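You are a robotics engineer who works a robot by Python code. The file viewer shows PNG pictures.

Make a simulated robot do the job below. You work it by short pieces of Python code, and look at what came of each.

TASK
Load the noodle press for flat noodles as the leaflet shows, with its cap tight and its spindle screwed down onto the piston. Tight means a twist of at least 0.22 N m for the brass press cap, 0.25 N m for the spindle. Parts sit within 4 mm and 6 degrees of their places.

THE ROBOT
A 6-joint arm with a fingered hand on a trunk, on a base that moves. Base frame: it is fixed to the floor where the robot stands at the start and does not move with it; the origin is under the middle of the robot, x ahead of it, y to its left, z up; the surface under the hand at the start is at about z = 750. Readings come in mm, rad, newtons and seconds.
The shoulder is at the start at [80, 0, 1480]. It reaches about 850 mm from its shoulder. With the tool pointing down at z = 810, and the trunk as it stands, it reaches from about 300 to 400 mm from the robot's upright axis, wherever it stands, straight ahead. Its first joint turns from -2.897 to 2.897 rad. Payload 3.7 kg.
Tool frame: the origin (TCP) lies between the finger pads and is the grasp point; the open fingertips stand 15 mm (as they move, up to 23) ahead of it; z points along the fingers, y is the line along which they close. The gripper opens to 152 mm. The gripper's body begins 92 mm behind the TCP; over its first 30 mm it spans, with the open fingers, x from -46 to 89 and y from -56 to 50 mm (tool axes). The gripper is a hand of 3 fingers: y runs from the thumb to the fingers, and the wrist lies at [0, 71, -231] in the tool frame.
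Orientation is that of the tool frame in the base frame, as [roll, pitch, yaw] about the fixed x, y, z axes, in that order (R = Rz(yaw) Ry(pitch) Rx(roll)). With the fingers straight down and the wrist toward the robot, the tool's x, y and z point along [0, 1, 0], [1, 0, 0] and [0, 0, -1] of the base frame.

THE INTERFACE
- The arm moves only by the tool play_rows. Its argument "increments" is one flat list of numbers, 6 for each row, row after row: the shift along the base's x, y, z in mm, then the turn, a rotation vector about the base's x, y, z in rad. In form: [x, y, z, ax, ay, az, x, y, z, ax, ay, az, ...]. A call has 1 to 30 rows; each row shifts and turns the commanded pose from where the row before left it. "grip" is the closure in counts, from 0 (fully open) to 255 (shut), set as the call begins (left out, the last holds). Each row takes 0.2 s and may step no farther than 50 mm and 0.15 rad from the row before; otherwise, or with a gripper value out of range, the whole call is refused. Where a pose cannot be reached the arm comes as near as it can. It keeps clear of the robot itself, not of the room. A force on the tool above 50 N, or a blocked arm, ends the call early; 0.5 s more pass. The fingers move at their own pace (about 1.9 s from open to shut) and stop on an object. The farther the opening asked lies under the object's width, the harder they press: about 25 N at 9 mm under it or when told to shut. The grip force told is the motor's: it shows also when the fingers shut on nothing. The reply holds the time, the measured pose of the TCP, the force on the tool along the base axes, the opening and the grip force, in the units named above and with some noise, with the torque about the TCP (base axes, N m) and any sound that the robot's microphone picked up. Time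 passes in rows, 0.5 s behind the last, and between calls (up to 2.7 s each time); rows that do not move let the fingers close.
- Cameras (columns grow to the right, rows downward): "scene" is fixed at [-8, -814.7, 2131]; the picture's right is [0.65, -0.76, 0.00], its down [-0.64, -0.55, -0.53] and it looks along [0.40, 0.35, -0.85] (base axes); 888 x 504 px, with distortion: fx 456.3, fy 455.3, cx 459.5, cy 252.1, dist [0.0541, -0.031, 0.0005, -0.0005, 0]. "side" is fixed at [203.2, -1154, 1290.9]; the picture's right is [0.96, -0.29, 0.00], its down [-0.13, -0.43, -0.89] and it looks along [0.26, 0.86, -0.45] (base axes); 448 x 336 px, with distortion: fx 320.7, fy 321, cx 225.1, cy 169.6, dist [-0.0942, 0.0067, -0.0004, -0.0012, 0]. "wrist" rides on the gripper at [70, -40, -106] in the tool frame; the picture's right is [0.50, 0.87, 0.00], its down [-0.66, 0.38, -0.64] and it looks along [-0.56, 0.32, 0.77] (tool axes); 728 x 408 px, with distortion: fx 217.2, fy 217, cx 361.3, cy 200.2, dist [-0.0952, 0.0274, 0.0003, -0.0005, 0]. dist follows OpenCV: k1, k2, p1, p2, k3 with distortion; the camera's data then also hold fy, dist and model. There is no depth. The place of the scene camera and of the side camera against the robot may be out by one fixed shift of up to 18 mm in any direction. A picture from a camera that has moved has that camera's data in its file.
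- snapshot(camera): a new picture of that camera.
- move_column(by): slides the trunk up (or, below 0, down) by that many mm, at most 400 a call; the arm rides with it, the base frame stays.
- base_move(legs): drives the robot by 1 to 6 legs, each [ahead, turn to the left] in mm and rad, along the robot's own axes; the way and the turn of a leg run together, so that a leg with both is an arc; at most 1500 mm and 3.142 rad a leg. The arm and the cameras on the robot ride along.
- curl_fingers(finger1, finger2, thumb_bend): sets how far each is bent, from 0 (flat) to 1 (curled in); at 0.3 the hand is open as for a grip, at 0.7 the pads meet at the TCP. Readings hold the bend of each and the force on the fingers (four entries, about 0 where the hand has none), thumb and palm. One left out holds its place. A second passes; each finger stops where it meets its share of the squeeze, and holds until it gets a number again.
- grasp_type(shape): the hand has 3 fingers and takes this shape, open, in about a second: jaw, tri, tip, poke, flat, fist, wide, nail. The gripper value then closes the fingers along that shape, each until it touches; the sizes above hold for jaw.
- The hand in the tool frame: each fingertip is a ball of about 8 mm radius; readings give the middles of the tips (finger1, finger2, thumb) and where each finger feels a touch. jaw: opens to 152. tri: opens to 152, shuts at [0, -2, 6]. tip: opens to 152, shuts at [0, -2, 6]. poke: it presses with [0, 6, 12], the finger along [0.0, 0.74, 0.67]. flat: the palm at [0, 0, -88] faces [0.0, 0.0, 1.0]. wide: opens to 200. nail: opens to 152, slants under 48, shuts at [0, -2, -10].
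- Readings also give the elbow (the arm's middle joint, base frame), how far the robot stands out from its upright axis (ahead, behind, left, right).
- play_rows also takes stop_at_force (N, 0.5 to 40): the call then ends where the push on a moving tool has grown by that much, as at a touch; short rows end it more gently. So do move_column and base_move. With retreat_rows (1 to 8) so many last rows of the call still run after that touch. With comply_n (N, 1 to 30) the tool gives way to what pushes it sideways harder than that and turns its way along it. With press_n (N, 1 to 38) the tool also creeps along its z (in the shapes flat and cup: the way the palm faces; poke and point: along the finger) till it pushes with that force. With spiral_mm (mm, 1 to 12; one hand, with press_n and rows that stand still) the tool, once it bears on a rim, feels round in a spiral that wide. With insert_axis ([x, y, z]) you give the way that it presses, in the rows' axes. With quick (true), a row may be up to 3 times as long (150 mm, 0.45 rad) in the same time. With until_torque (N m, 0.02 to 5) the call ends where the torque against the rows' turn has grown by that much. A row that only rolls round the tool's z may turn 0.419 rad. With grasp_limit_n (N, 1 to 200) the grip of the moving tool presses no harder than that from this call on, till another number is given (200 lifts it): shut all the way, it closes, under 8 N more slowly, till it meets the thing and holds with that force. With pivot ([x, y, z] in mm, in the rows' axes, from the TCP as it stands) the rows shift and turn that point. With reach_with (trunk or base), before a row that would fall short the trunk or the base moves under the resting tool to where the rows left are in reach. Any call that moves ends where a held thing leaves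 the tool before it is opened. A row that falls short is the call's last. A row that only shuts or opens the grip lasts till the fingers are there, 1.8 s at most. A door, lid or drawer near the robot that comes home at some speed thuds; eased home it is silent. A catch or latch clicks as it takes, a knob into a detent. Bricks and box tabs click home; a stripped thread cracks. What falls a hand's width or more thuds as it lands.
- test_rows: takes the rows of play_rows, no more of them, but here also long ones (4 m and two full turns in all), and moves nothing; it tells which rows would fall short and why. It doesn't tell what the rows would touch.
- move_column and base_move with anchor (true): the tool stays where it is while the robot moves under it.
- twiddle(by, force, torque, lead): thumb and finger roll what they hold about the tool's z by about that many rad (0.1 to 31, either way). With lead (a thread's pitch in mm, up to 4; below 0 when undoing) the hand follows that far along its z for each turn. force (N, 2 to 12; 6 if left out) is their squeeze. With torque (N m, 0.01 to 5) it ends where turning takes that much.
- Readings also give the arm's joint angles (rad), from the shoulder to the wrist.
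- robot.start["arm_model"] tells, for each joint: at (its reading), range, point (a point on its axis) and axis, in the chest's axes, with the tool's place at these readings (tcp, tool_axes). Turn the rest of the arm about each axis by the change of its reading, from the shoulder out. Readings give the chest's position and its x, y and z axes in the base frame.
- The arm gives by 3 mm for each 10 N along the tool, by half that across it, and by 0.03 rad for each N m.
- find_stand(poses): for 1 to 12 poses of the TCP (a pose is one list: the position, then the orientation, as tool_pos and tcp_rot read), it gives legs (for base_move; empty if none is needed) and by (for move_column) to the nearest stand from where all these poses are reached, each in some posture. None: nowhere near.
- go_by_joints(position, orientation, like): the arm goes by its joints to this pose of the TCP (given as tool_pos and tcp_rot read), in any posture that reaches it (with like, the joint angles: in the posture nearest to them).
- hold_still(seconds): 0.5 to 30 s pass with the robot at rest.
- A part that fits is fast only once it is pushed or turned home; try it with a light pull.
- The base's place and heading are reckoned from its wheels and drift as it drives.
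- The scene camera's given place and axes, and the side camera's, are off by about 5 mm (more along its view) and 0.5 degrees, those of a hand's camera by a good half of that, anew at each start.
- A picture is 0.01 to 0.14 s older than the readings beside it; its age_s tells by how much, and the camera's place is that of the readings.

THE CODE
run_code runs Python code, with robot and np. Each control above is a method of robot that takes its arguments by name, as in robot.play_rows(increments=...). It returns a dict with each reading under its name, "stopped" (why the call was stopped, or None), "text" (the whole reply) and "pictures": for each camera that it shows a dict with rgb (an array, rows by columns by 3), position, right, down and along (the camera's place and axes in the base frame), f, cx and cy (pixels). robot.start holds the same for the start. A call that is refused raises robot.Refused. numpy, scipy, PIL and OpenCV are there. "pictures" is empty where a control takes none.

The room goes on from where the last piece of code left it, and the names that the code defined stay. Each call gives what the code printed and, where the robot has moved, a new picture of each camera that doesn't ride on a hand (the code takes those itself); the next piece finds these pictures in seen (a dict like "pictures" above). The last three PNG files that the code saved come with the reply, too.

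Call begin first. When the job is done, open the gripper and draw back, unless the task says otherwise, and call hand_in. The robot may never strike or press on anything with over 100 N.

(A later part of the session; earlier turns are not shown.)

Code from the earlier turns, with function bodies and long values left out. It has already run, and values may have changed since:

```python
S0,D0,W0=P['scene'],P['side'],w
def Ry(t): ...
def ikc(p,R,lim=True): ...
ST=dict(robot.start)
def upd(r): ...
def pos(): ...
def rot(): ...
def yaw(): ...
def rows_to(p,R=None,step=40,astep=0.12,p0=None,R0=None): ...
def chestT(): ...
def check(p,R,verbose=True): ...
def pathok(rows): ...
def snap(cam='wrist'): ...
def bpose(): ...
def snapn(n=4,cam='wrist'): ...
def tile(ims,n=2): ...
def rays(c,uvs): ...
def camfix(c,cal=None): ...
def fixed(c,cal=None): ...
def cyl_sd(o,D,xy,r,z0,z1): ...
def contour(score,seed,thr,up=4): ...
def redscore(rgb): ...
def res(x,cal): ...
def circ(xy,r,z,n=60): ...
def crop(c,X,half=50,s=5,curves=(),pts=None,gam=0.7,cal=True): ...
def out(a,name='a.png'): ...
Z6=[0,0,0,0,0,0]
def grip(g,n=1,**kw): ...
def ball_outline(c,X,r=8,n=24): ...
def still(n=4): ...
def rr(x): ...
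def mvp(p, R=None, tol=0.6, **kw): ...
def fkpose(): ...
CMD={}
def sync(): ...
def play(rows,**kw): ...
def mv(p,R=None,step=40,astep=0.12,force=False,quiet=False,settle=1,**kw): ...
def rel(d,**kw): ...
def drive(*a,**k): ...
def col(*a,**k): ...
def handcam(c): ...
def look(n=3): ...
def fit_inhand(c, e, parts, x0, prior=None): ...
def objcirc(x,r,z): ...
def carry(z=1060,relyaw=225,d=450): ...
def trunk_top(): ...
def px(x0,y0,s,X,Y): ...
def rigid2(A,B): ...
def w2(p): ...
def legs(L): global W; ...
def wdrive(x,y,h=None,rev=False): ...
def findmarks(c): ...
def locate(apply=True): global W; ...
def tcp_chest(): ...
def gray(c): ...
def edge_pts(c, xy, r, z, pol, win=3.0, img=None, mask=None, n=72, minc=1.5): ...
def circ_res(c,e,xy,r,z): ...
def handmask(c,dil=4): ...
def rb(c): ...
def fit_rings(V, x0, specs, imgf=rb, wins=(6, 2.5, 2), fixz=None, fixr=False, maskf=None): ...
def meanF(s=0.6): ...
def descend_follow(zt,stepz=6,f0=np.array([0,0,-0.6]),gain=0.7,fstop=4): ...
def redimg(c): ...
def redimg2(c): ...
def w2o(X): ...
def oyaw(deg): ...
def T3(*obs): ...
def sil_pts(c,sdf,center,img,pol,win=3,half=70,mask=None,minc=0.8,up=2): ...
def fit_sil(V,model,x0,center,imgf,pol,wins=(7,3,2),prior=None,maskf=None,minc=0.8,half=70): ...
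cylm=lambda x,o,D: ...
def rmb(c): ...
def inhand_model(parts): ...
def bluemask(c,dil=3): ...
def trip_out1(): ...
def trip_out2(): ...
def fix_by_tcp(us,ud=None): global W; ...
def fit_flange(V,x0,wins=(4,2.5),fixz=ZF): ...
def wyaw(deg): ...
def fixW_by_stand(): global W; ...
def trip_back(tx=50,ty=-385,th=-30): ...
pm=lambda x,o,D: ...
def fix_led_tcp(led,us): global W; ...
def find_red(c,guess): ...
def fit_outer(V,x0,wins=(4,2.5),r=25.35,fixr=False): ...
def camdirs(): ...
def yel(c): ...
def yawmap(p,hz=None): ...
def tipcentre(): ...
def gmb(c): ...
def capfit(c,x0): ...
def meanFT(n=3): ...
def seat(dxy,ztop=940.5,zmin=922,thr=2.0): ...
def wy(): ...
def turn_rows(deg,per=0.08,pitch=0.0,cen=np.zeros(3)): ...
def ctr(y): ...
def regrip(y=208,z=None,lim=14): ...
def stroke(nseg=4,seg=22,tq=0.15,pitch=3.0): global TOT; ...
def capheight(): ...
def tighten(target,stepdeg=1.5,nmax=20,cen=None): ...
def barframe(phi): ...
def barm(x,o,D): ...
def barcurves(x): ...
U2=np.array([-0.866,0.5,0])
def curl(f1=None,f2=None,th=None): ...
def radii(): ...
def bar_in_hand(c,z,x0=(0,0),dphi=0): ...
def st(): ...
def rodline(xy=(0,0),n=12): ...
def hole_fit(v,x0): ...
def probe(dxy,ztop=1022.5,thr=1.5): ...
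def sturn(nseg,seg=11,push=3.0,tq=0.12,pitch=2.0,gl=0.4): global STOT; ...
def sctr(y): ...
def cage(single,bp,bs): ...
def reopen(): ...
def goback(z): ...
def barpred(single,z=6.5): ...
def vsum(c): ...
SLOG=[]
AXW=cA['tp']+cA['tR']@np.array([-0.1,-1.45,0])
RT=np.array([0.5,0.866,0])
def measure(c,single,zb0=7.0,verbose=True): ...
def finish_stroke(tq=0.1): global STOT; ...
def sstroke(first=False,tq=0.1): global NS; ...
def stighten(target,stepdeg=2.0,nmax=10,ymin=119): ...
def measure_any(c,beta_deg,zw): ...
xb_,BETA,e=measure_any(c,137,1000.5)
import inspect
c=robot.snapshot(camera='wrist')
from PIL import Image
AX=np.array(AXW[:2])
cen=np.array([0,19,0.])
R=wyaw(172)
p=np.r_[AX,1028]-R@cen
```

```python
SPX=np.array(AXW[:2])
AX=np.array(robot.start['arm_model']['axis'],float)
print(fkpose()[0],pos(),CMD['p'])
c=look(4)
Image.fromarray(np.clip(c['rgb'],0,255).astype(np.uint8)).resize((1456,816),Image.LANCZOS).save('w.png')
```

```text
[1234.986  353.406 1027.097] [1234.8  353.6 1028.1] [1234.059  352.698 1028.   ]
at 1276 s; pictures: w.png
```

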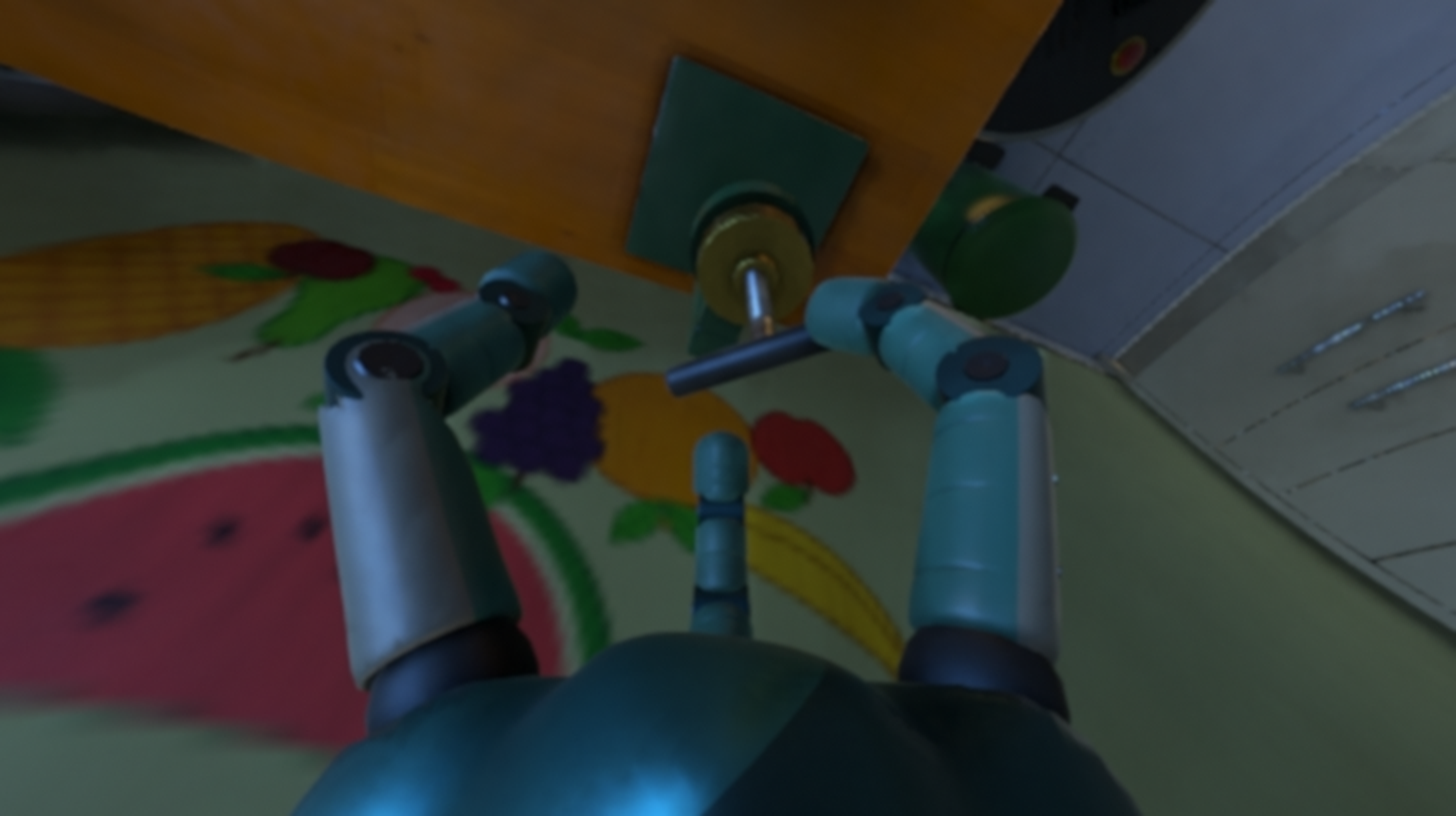

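```python
p=CMD['p'].copy();p[2]=1005
r=mv(p,CMD['R'],step=3,settle=2,stop_at_force=3)
F,T=meanFT(3);print(F,T,pos(),fkpose()[0]);st()
c=look(4)
Xs=np.r_[SPX,1000.4]
bc=barcurves([SPX[0],SPX[1],1000.4,oyaw(133.3),6,39])
a=crop(c,Xs,half=100,s=4,curves=bc)
Image.fromarray(a).save('w.png')
```

```text
t=1278.3 | tool_pos=[1234.6, 353.8, 1005.6] | tcp_rot=[3.14, -0.002, 3.043] | ft_force=[0.3, 0.1, -0.2] | ft_torque=[0.03, -0.02, 0.02] | width=69.1 | finger_force=0.1 | joint angles=[-0.042, 0.492, 0.0, 1.365, -0.595, -1.484, -2.15] | robot x, y, heading=[806.4, 736.2, -0.663] | stopped=None
[ 0.02  -0.11   0.167] [ 0.01  -0.023 -0.003] [1234.7  353.7 1005.8] [1234.324  352.698 1003.614]
[0.54, 0.54, 0.45] [[33.5, 19.3, 6.3], [-33.3, 19.7, 5.9], [0.0, -57.6, 6.0]] [38.7 38.7 57.6] [0.0, 0.1, 0.1, 0.0, 0.0, 0.0] [None, None, [0.8, -1.1, 9.4]] [0.0, -0.4, -0.6]
at 1280 s; pictures: scene, side, w.png
```

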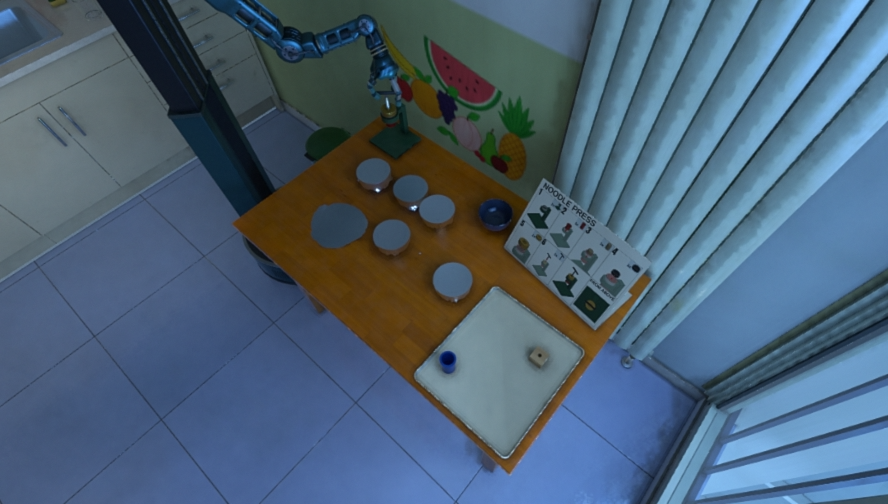

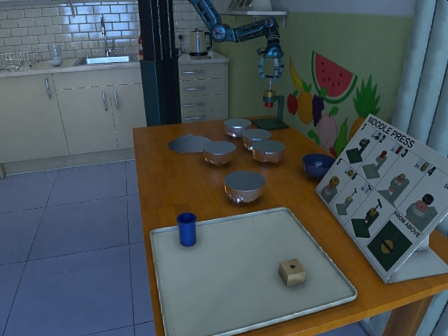

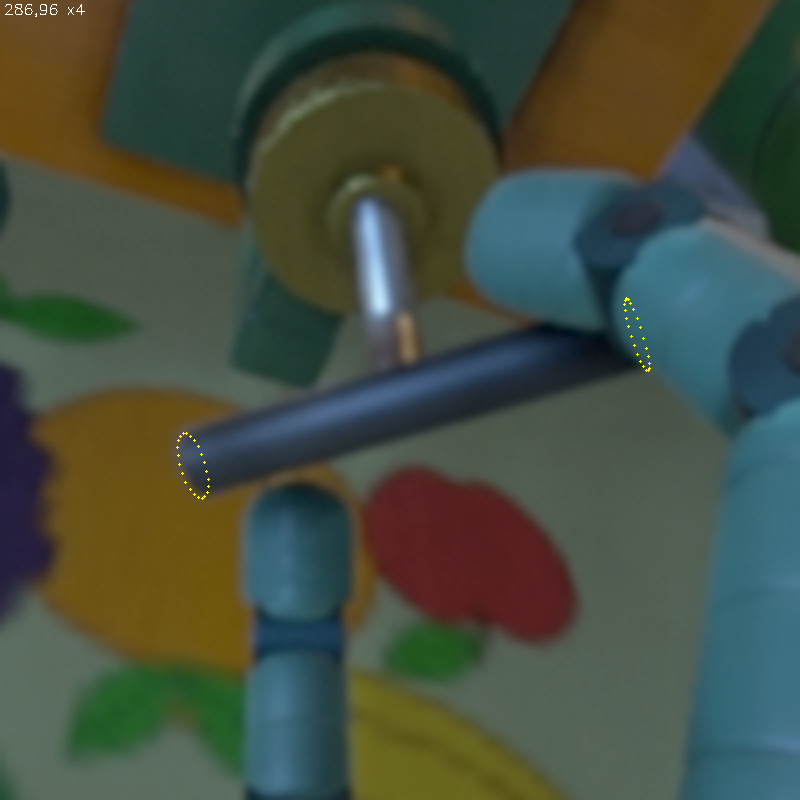

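```python
cen=np.array([0,19,0.])
def tstep(deg,d=None):
    rows=turn_rows(-deg,per=0.015,cen=cen) if deg else [[0,0,0,0,0,0]]
    if d is not None:
        rows=[list(np.array(r_)+np.r_[np.array(d)/len(rows),0,0,0]) for r_ in rows]
    r=play(rows+[Z6])
    F,T=meanFT(4)
    off=rot()@cen
    Ta=T-np.cross(off/1000,F)
    print('psi %.1f'%wy(),'stop',r['stopped'],'pos',pos(),'F',np.round(F,2),'Tz_tcp %.3f Tz_axis %.3f'%(T[2],Ta[2]),'tips',ST['fingertips'][:2],'ff',ST['finger forces'],'touch',ST.get('touch'))
    return F,Ta,r
F,Ta,r=tstep(8)
for k in range(8):
    F,Ta,r=tstep(1.5)
    if abs(Ta[2])>0.1 or np.linalg.norm(F)>2.5 or r['stopped']: break
```

```text
psi 164.0 stop None pos [1232.7  353.4 1005.2] F [-0.08 -0.12 -0.03] Tz_tcp -0.003 Tz_axis -0.003 tips [[33.5, 19.3, 6.3], [-33.3, 19.7, 5.9]] ff [0.1, 0.0, 0.0, 0.0, 0.0, 0.0] touch [None, None, [0.8, -1.1, 9.4]]
psi 162.5 stop None pos [1231.3  354.3 1004.9] F [-0.01  0.05 -0.08] Tz_tcp -0.005 Tz_axis -0.005 tips [[33.5, 19.3, 6.3], [-33.3, 19.7, 5.9]] ff [0.0, 0.0, 0.1, 0.0, 0.0, 0.0] touch [None, None, [0.8, -1.1, 9.4]]
psi 161.0 stop None pos [1230.3  353.5 1005.5] F [-0.04  0.14  0.07] Tz_tcp 0.023 Tz_axis 0.021 tips [[33.5, 19.3, 6.3], [-33.3, 19.7, 5.9]] ff [0.0, 0.0, 0.0, 0.1, 0.0, 0.0] touch [None, None, [0.8, -1.1, 9.4]]
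psi 159.5 stop None pos [1230.5  354.4 1005.4] F [-0.11 -0.3  -0.08] Tz_tcp 0.010 Tz_axis 0.010 tips [[30.6, 17.8, 7.5], [-33.3, 19.7, 5.9]] ff [0.3, 0.0, 0.0, 0.0, 0.0, 0.1] touch [[29.7, 26.7, 4.0], None, None]
psi 158.0 stop None pos [1231.1  353.8 1004.6] F [-1.8  -1.91  0.28] Tz_tcp 0.098 Tz_axis 0.077 tips [[37.1, 21.9, 4.4], [-33.9, 19.3, 6.7]] ff [3.1, 0.0, 0.0, 0.1, 0.1, 0.1] touch [[34.9, 27.8, 4.7], None, None]
at 1296 s; pictures: scene, side
```

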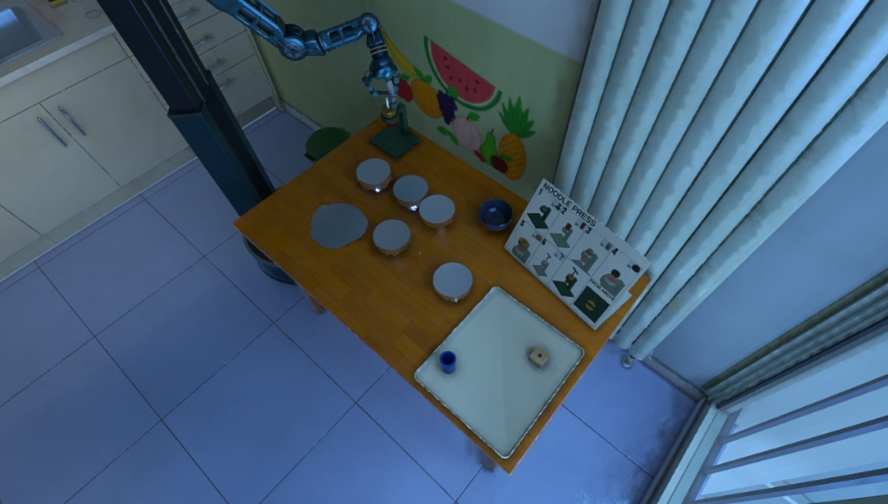

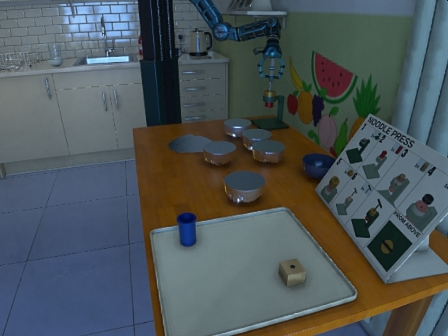

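```python
for k in range(5):
    d=np.r_[np.clip(0.25*F[:2],-0.8,0.8),0]
    F,Ta,r=tstep(1.2,d)
    if Ta[2]>0.2 or np.linalg.norm(F)>5 or r['stopped']: break
```

```text
psi 156.8 stop None pos [1228.2  353.2 1005.4] F [-0.31 -1.87  0.16] Tz_tcp 0.133 Tz_axis 0.139 tips [[38.6, 23.7, 5.1], [-33.8, 19.9, 5.6]] ff [2.7, 1.1, 0.0, 0.0, 0.0, 0.0] touch [[37.1, 29.0, 5.7], [-31.1, 13.0, 4.7], None]
psi 155.6 stop None pos [1229.3  352.5 1005.8] F [0.37 0.39 0.45] Tz_tcp 0.118 Tz_axis 0.121 tips [[39.1, 23.0, 4.4], [-35.2, 20.4, 4.7]] ff [2.8, 2.2, 0.1, 0.0, 0.0, 0.0] touch [[36.2, 29.6, 5.1], [-32.3, 14.2, 4.4], None]
psi 154.4 stop None pos [1228.2  354.6 1004.4] F [-1.32  0.91 -0.02] Tz_tcp 0.193 Tz_axis 0.163 tips [[27.8, 15.4, 5.9], [-32.9, 18.8, 7.0]] ff [3.1, 3.3, 0.0, 0.0, 0.0, 0.1] touch [[25.9, 22.0, 4.2], [-30.7, 12.7, 5.9], None]
psi 153.2 stop None pos [1227.8  354.7 1004.4] F [-1.84  1.37 -0.03] Tz_tcp 0.277 Tz_axis 0.235 tips [[27.8, 15.4, 5.9], [-34.6, 19.1, 7.3]] ff [4.4, 4.0, 0.1, 0.1, 0.0, 0.1] touch [[28.0, 23.0, 2.8], [-31.3, 13.4, 5.5], None]
at 1308 s; pictures: scene, side
```

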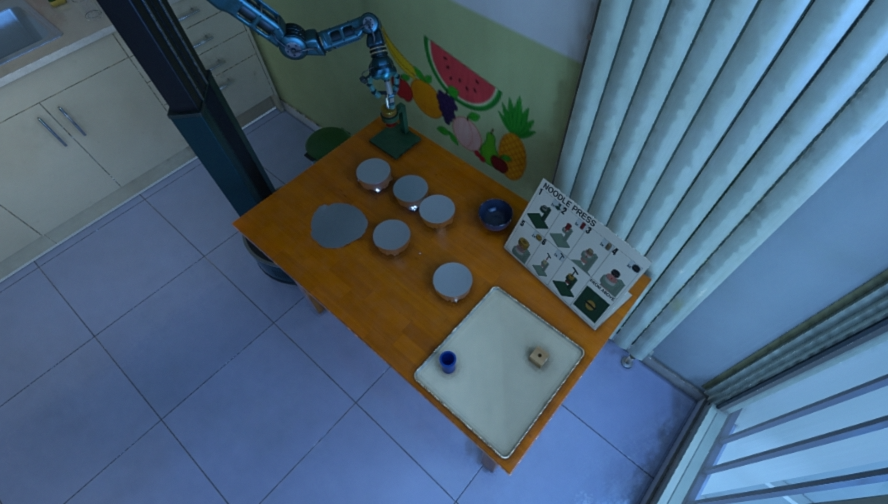

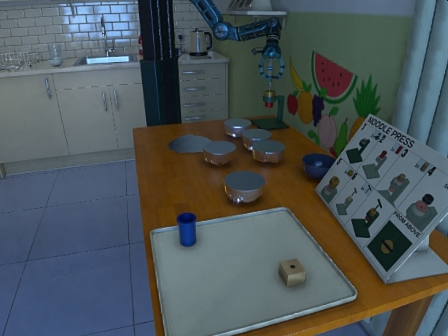

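```python
for k in range(6):
    d=np.r_[np.clip(0.15*F[:2],-0.4,0.4),0]
    F,Ta,r=tstep(1.0,d)
    if Ta[2]>0.32 or np.linalg.norm(F)>6 or r['stopped']: break
c=look(4)
a=crop(c,np.r_[SPX,1000.4],half=100,s=4,curves=bc)
Image.fromarray(a).save('w.png')
```

```text
psi 152.2 stop None pos [1228.7  352.8 1006.1] F [ 1.03 -3.44  0.15] Tz_tcp 0.210 Tz_axis 0.255 tips [[41.1, 22.7, 7.2], [-33.5, 18.5, 6.1]] ff [4.2, 2.8, 0.1, 0.1, 0.0, 0.0] touch [[39.2, 30.1, 5.9], [-29.6, 13.3, 6.2], None]
psi 151.2 stop None pos [1228.6  352.9 1005.8] F [ 0.56 -3.36  1.14] Tz_tcp 0.223 Tz_axis 0.260 tips [[40.6, 24.4, 6.4], [-31.8, 19.5, 6.0]] ff [4.7, 2.8, 0.0, 0.1, 0.0, 0.0] touch [[39.6, 30.0, 6.8], [-30.7, 12.6, 6.0], None]
psi 150.2 stop None pos [1228.1  353.2 1005.8] F [ 1.1  -3.46  1.31] Tz_tcp 0.230 Tz_axis 0.278 tips [[40.6, 24.4, 6.4], [-31.8, 19.5, 6.0]] ff [4.5, 2.8, 0.1, 0.0, 0.0, 0.0] touch [[39.1, 29.8, 4.8], [-29.6, 12.5, 6.1], None]
psi 149.2 stop None pos [1228.1  354.3 1004.7] F [ 0.35 -3.25  1.09] Tz_tcp 0.215 Tz_axis 0.250 tips [[40.6, 24.4, 6.4], [-31.8, 19.5, 6.0]] ff [4.4, 2.6, 0.0, 0.1, 0.0, 0.0] touch [[39.0, 30.2, 5.0], [-28.6, 13.3, 6.2], None]
psi 148.2 stop None pos [1227.   353.5 1004.9] F [-0.81  0.17  0.29] Tz_tcp 0.090 Tz_axis 0.075 tips [[28.7, 17.0, 6.0], [-34.4, 20.2, 5.4]] ff [0.6, 0.3, 0.1, 0.0, 0.0, 0.0] touch [[28.2, 24.9, 5.4], [-30.6, 12.9, 5.5], None]
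psi 147.3 stop stopped in row 3: the held thing left the tool; the commanded pose is now the measured one pos [1226.8  353.5 1004.6] F [0.23 0.2  0.17] Tz_tcp 0.115 Tz_axis 0.117 tips [[28.7, 17.0, 6.0], [-33.7, 18.8, 3.2]] ff [1.8, 1.8, 0.0, 0.0, 0.0, 0.0] touch [[27.9, 23.8, 4.0], [-31.2, 12.6, 4.3], None]
at 1325 s; pictures: scene, side, w.png
```

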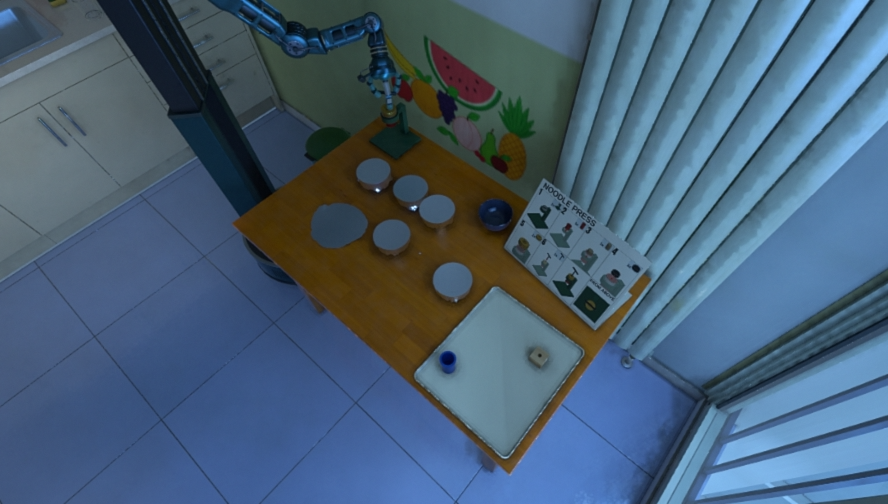

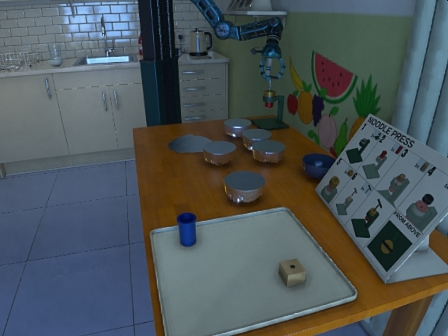

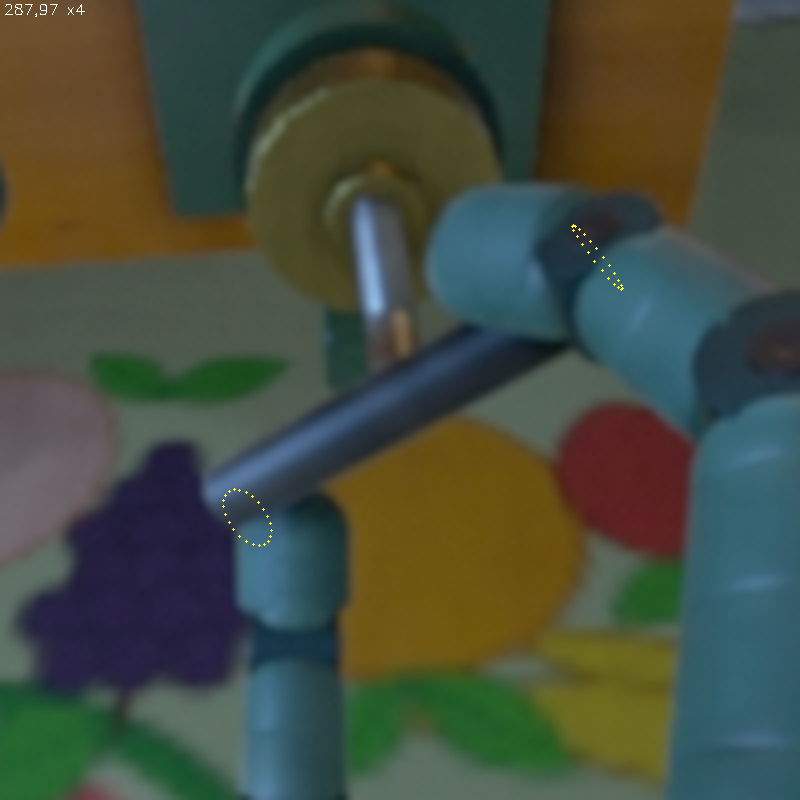

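```python
sc=snapn(4,'scene')
a=crop(S0,(396,128),half=38,s=7,cal=False);b=crop(sc,(396,128),half=38,s=7,cal=False)
Image.fromarray(np.hstack([a,b])).save('s.png')
# base plate overlay from wrist picture
c=look(4)
try:
    xb_,beta,e=measure_any(c,122.5,1000.4)
except Exception as ex: print(ex)
bc2=barcurves([SPX[0],SPX[1],1000.4,oyaw(122.5),6,39])
Image.fromarray(crop(c,np.r_[SPX,940],half=130,s=4,curves=bc2)).save('w.png')
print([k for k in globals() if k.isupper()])
```

```text
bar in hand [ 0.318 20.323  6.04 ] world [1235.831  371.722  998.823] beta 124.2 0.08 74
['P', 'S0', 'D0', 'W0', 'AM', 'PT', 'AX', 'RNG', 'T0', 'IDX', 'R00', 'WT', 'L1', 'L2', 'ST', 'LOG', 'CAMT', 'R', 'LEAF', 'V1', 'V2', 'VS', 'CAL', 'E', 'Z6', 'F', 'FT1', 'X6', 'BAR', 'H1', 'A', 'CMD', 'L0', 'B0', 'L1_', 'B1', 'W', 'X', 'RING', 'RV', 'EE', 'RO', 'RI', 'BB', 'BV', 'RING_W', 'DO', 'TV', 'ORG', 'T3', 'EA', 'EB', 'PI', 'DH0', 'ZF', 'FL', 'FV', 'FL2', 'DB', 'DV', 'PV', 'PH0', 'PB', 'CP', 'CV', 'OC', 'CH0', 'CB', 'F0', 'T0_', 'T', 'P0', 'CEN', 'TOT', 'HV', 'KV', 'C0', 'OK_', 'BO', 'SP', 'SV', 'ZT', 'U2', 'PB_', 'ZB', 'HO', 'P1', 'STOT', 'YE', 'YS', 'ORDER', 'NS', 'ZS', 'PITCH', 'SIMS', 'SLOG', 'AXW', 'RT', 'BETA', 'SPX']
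at 1325 s; pictures: s.png, w.png
```

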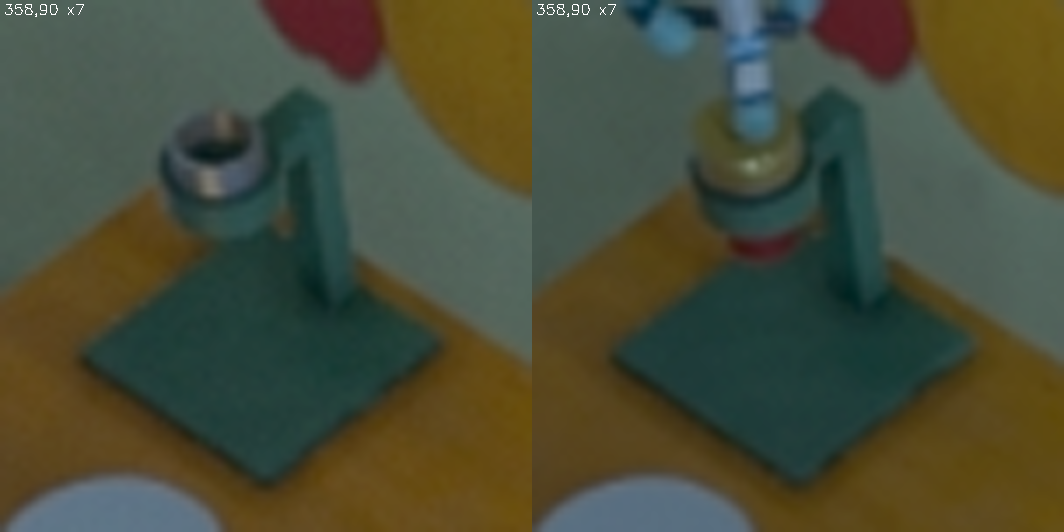

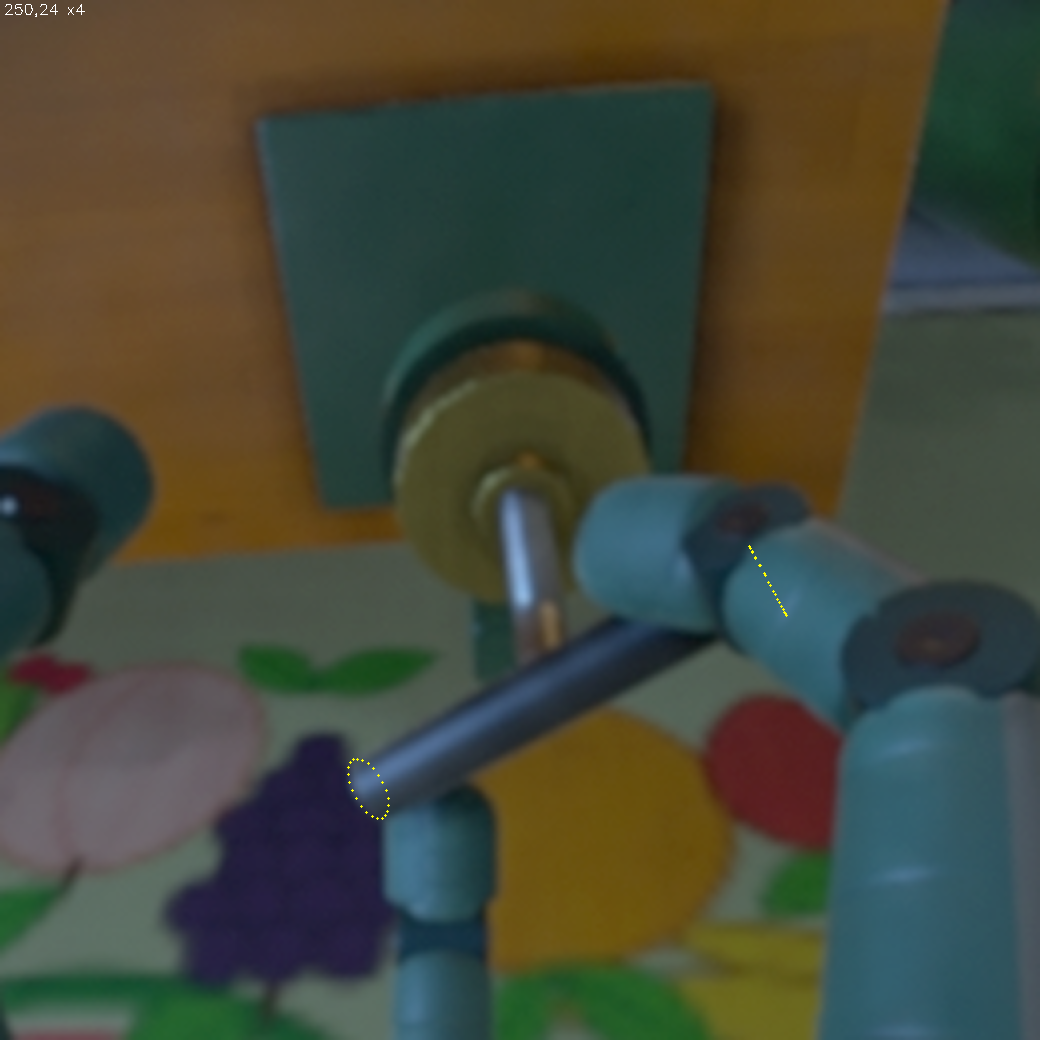

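```python
print(SLOG[-25:] if len(SLOG) else None)
sync()
CMD['p'][2]=1005
for k in range(7):
    d=np.r_[np.clip(0.08*F[:2],-0.3,0.3),0]
    F,Ta,r=tstep(2.0,d)
    if Ta[2]>0.32 or np.linalg.norm(F)>7 or r['stopped']: break
```

```text
[(np.float64(84.0), np.float64(1012.150090140786), np.float64(8.473253068344915)), (np.float64(144.68357572529928), np.float64(1011.6554666505124), np.float64(6.82616435061548)), (np.float64(210.97179847484017), np.float64(1011.114531058884), np.float64(6.763334759804131)), (np.float64(275.2925659773167), np.float64(1009.1451514760208), np.float64(8.48507446925718)), (np.float64(336.1917268635921), np.float64(1007.844301187372), np.float64(7.811117768540139)), (np.float64(398.5962281701563), np.float64(1009.3211000499982), np.float64(6.838080615410766)), (np.float64(464.6027851133062), np.float64(1007.8582245402997), np.float64(7.649054012206767)), (np.float64(525.2669550456023), np.float64(1008.042142960813), np.float64(6.216395962854175)), (np.float64(589.912101357214), np.float64(1006.5807963891751), np.float64(8.284988359491653)), (9, np.float64(1007.5118549740947), np.float64(3.8083768500495703)), (10, np.float64(1008.2957856899884), np.float64(5.719176604127985)), (11, np.float64(1006.5074234427193), np.float64(7.19367576492121)), (12, np.float64(1006.3992555874851), np.float64(7.4954612200043735)), (13, np.float64(1004.5353052749322), np.float64(7.554275638483415)), (14, np.float64(1006.2883061392547), np.float64(4.812261772137442)), (15, np.float64(1003.8239716158089), np.float64(9.26621915787761)), (16, np.float64(1003.3786951238443), np.float64(6.845435279711299)), (17, np.float64(1003.2078315102852), np.float64(6.667116369514989)), (18, np.float64(1001.4772239437614), np.float64(8.17194181750442)), (19, np.float64(1002.8373583767872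), np.float64(5.789391924087933)), (20, np.float64(1002.0343065421863), np.float64(6.994570948089091)), (21, np.float64(1000.6463007583054), np.float64(7.346426867145319)), (22, np.float64(1000.8926638854339), np.float64(7.02096840190061))]
psi 145.4 stop None pos [1226.4  353.2 1003.7] F [ 0.46 -0.21  0.51] Tz_tcp 0.273 Tz_axis 0.282 tips [[27.9, 16.2, 6.0], [-33.6, 18.9, 9.1]] ff [4.6, 5.2, 0.0, 0.1, 0.0, 0.1] touch [[27.2, 24.9, 4.3], [-30.9, 14.0, 7.0], None]
psi 143.4 stop None pos [1225.8  353.6 1003.6] F [-0.22 -0.28  0.48] Tz_tcp 0.315 Tz_axis 0.314 tips [[27.9, 16.2, 6.0], [-33.6, 18.9, 9.1]] ff [5.2, 4.8, 0.1, 0.0, 0.1, 0.0] touch [[28.4, 23.9, 4.3], [-31.0, 14.6, 7.7], None]
psi 141.4 stop None pos [1226.2  354.4 1005.3] F [-0.36 -0.04  0.26] Tz_tcp 0.295 Tz_axis 0.290 tips [[27.9, 16.2, 6.0], [-33.6, 18.9, 9.1]] ff [5.2, 4.8, 0.0, 0.0, 0.0, 0.0] touch [[27.7, 24.4, 4.1], [-31.3, 14.4, 7.2], None]
psi 139.4 stop None pos [1225.8  354.7 1005.4] F [-0.47  0.22  0.18] Tz_tcp 0.295 Tz_axis 0.285 tips [[27.9, 16.2, 6.0], [-33.1, 18.8, 8.0]] ff [5.1, 4.8, 0.0, 0.1, 0.0, 0.0] touch [[27.8, 23.8, 3.2], [-30.5, 14.4, 6.9], None]
psi 137.4 stop None pos [1222.5  356.9 1004.4] F [0.06 0.09 0.44] Tz_tcp 0.330 Tz_axis 0.330 tips [[27.9, 16.2, 6.0], [-34.6, 19.4, 8.3]] ff [5.6, 5.8, 0.0, 0.0, 0.1, 0.1] touch [[27.6, 23.0, 4.1], [-31.9, 14.4, 7.6], None]
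at 1340 s; pictures: scene, side
```

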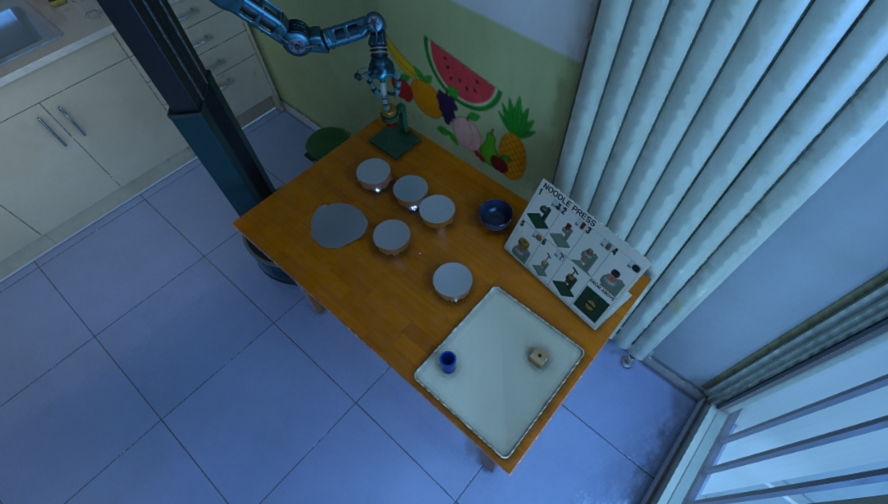

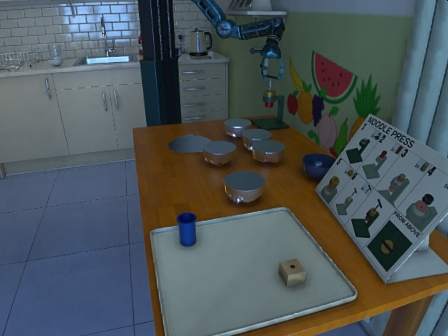

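```python
F,T=meanFT(10);print(F,T,ST['finger forces'])
for k in range(4):
    d=np.r_[np.clip(0.08*F[:2],-0.3,0.3),0]
    F,Ta,r=tstep(2.0,d)
    F,T=meanFT(8);Ta=T-np.cross(rot()@cen/1000,F);print('  longer mean',F,Ta, [k for k in r if 'sound' in k or 'heard' in k])
    if Ta[2]>0.345 or np.linalg.norm(F)>7 or r['stopped']: break
print(r['text'])
```

```text
[0.088 0.119 0.107] [ 0.027 -0.003  0.321] [5.6, 5.6, 0.1, 0.1, 0.1, 0.0]
psi 135.4 stop None pos [1223.3  355.9 1005.3] F [-0.75  0.53  0.15] Tz_tcp 0.383 Tz_axis 0.365 tips [[27.9, 16.2, 6.0], [-34.6, 19.4, 8.3]] ff [6.5, 5.7, 0.0, 0.1, 0.0, 0.0] touch [[27.7, 22.5, 4.1], [-31.4, 14.0, 6.7], None]
  longer mean [-0.896  0.251  0.282] [0.027 0.007 0.337] []
psi 133.4 stop None pos [1222.5  355.4 1003.8] F [-1.26 -1.24  0.99] Tz_tcp 0.335 Tz_axis 0.334 tips [[27.9, 16.2, 6.0], [-34.0, 20.5, 7.8]] ff [6.6, 5.0, 0.0, 0.0, 0.0, 0.0] touch [[27.6, 22.9, 4.2], [-32.0, 14.0, 6.7], None]
  longer mean [-0.655 -2.074  1.232] [0.021 0.005 0.327] []
psi 131.4 stop None pos [1221.9  356.3 1004.9] F [-0.4  -0.19  0.2 ] Tz_tcp 0.315 Tz_axis 0.312 tips [[27.9, 16.2, 6.0], [-34.0, 20.5, 7.8]] ff [5.8, 5.2, 0.0, 0.0, 0.0, 0.1] touch [[28.3, 25.0, 4.2], [-32.0, 13.7, 7.4], None]
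  longer mean [-0.275 -0.427  0.334] [0.038 0.012 0.29 ] []
psi 129.4 stop None pos [1221.3  357.6 1004.2] F [ 1.15 -1.01  0.54] Tz_tcp 0.290 Tz_axis 0.319 tips [[27.9, 16.2, 6.0], [-34.0, 20.5, 7.8]] ff [5.5, 6.0, 0.0, 0.1, 0.0, 0.0] touch [[28.2, 22.8, 3.6], [-32.0, 14.0, 6.3], None]
  longer mean [ 1.041 -0.984  0.719] [ 0.008 -0.007  0.312] []
t: 1367.7
tool_pos: [1221.5, 357.6, 1004.4]
tcp_rot: [-3.141, -0.005, 2.305]
ft_force: [-0.5, -1.7, 1.1]
ft_torque: [0.02, -0.01, 0.35]
width: 63.7
finger_force: 6.7
shape: fingers
bend: [0.58, 0.53, 0.45]
finger forces: [6.7, 6.6, 0.1, 0.1, 0.1, 0.0]
fingertips: [[27.9, 16.2, 6.0], [-34.0, 20.5, 7.8], [0.0, -57.6, 6.0]]
touch: [[27.7, 22.8, 3.4], [-32.0, 13.9, 6.5], -]
joint angles: [-0.049, 0.621, 0.0, 1.134, -0.712, -1.859, -1.522]
elbow: [1057.5, 552.8, 1219.9]
joints allow a turn about the tool's z of: [0.349, -1.396]
trunk travel left (down, up): [-840.0, 0.0]
robot x, y, heading: [806.4, 736.2, -0.663]
stands out: [631.0, 268.0, 304.0, 304.0]
chest position: [809.4, 734.1, 1478.0]
chest axes: [[0.7906, -0.6123, -0.0003], [0.6123, 0.7906, -0.0001], [0.0003, -0.0001, 1.0]]
stops so far: 2
at 1374 s; pictures: scene, side
```

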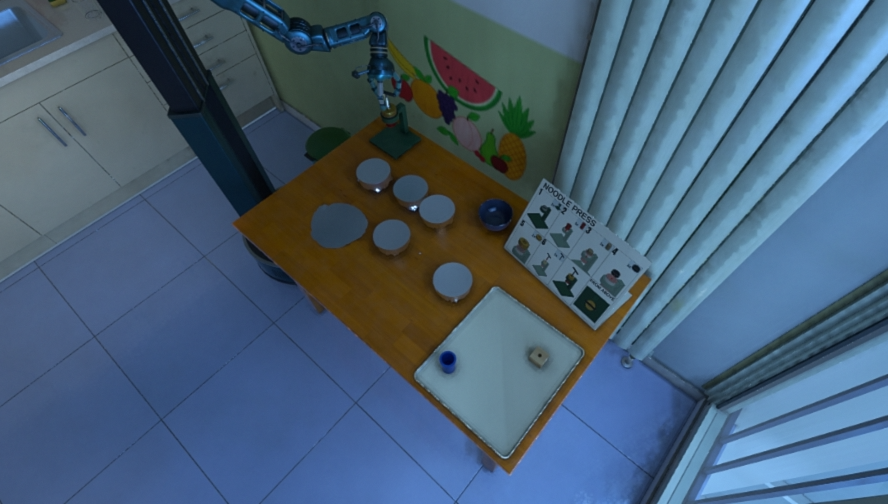

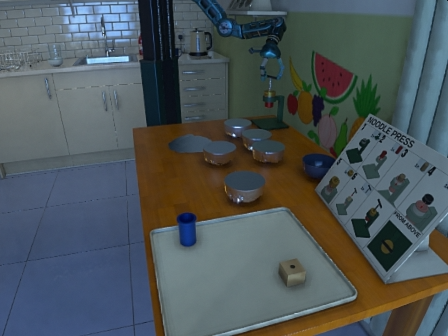

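```python
r=play(turn_rows(12,per=0.02,cen=cen)+[Z6]*2);F,T=meanFT(3);print(F,T);st()
p=CMD['p'].copy();p[2]=1045
r=mv(p,CMD['R'],step=4,settle=2,stop_at_force=4)
curl(0.3,0.3,0.3);st()
sync()
c=look(4)
xb_,beta,e=measure_any(c,104,1000.2)
bc2=barcurves([SPX[0],SPX[1],1000.2,oyaw(beta),6,39])
Image.fromarray(crop(c,np.r_[SPX,940],half=100,s=5,curves=bc2)).save('w.png')
sc=snapn(4,'scene');sd=snapn(6,'side')
a=crop(S0,(396,128),half=38,s=7,cal=False);b=crop(sc,(396,128),half=38,s=7,cal=False);d=crop(sd,(272,104),half=38,s=7,cal=False)
Image.fromarray(np.hstack([a,b,d])).save('s.png')
```

```text
[0.813 0.223 0.323] [-0.01  -0.01   0.017]
[0.57, 0.54, 0.45] [[27.9, 16.2, 6.0], [-33.4, 18.5, 8.5], [0.0, -57.6, 6.0]] [32.3 38.2 57.6] [0.4, 1.4, 0.0, 0.0, 0.1, 0.0] [[26.4, 24.7, 4.2], [-30.4, 13.3, 6.6], None] [1.3, -0.1, 0.4]
t=1377.8 | tool_pos=[1222.0, 357.5, 1007.8] | tcp_rot=[3.139, -0.003, 2.369] | ft_force=[0.7, -1.1, 0.0] | ft_torque=[-0.03, -0.01, 0.04] | width=64.2 | finger_force=0.1 | joint angles=[-0.049, 0.606, 0.0, 1.173, -0.712, -1.836, -1.583] | robot x, y, heading=[806.4, 736.2, -0.663] | stopped=stopped in row 3: the held thing left the tool; the commanded pose is now the measured one
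   !! stopped in row 3: the held thing left the tool; the commanded pose is now the measured one
[0.35, 0.34, 0.33] [[65.1, 36.6, 7.0], [-65.7, 38.3, 6.5], [-0.1, -78.4, 8.0]] [74.7 76.  78.4] [0.1, 0.0, 0.1, 0.1, 0.0, 0.0] [[26.4, 24.7, 4.2], [-30.4, 13.3, 6.6], None] [-0.6, 0.5, 0.0]
bar in hand [ 0.327 20.419  8.402] world [1235.99   372.098  998.866] beta 108.7 0.14 102
at 1379 s; pictures: scene, side, w.png, s.png
```

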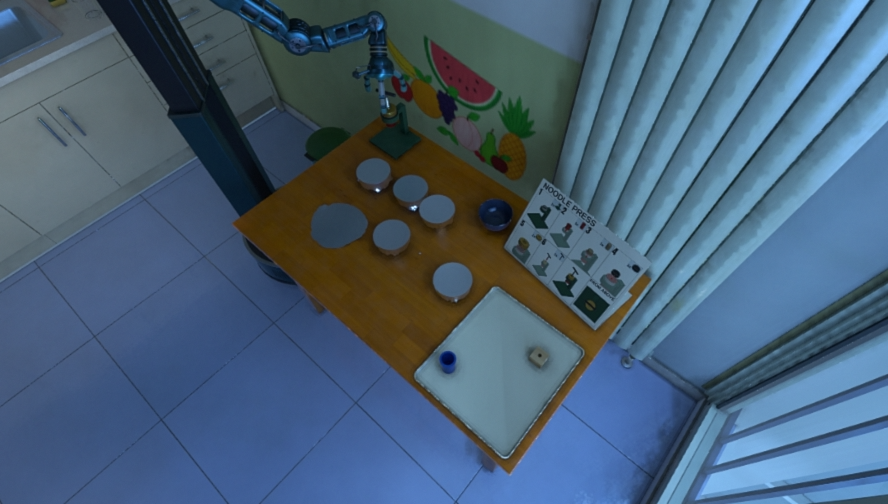

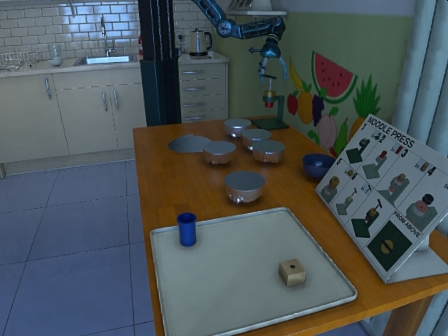

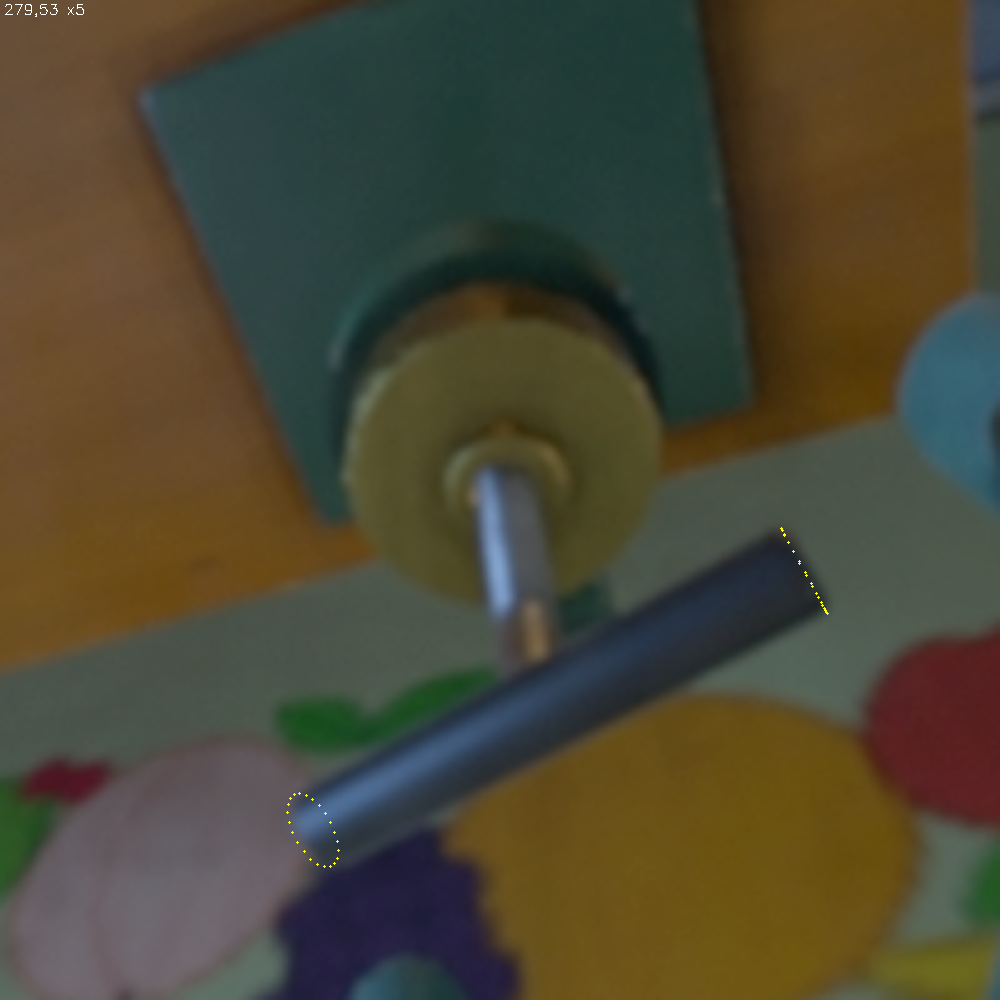

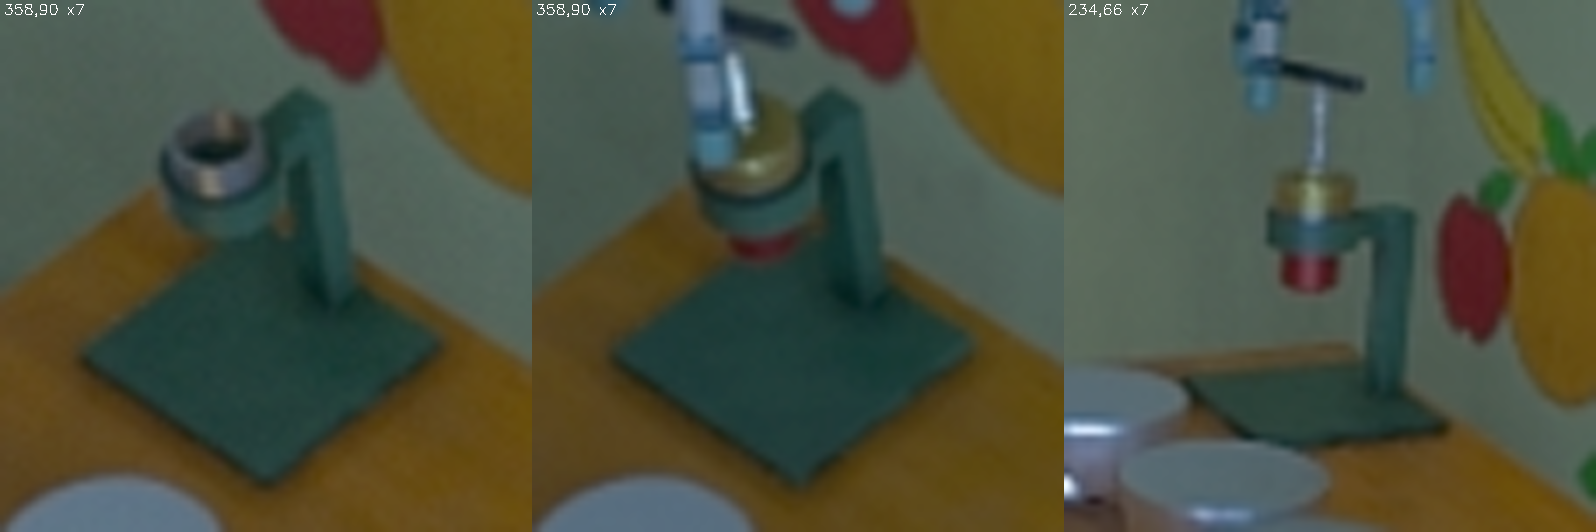

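```python
sync()
p=CMD['p'].copy();p[2]=1075
r=mv(p,CMD['R'],step=5,settle=2,stop_at_force=4)
print(pos())
c=look(4)
Image.fromarray(crop(c,np.r_[SPX,940],half=80,s=6)).save('w.png')
```

```text
t=1382.5 | tool_pos=[1222.1, 358.4, 1074.8] | tcp_rot=[3.139, -0.003, 2.369] | ft_force=[-0.1, 0.5, 0.6] | ft_torque=[0.02, 0.01, -0.02] | width=131.1 | finger_force=0.1 | joint angles=[-0.051, 0.648, 0.0, 1.354, -0.768, -2.002, -1.742] | robot x, y, heading=[806.4, 736.2, -0.663] | stopped=None
[1222.1  358.4 1074.8]
at 1382 s; pictures: scene, side, w.png
```

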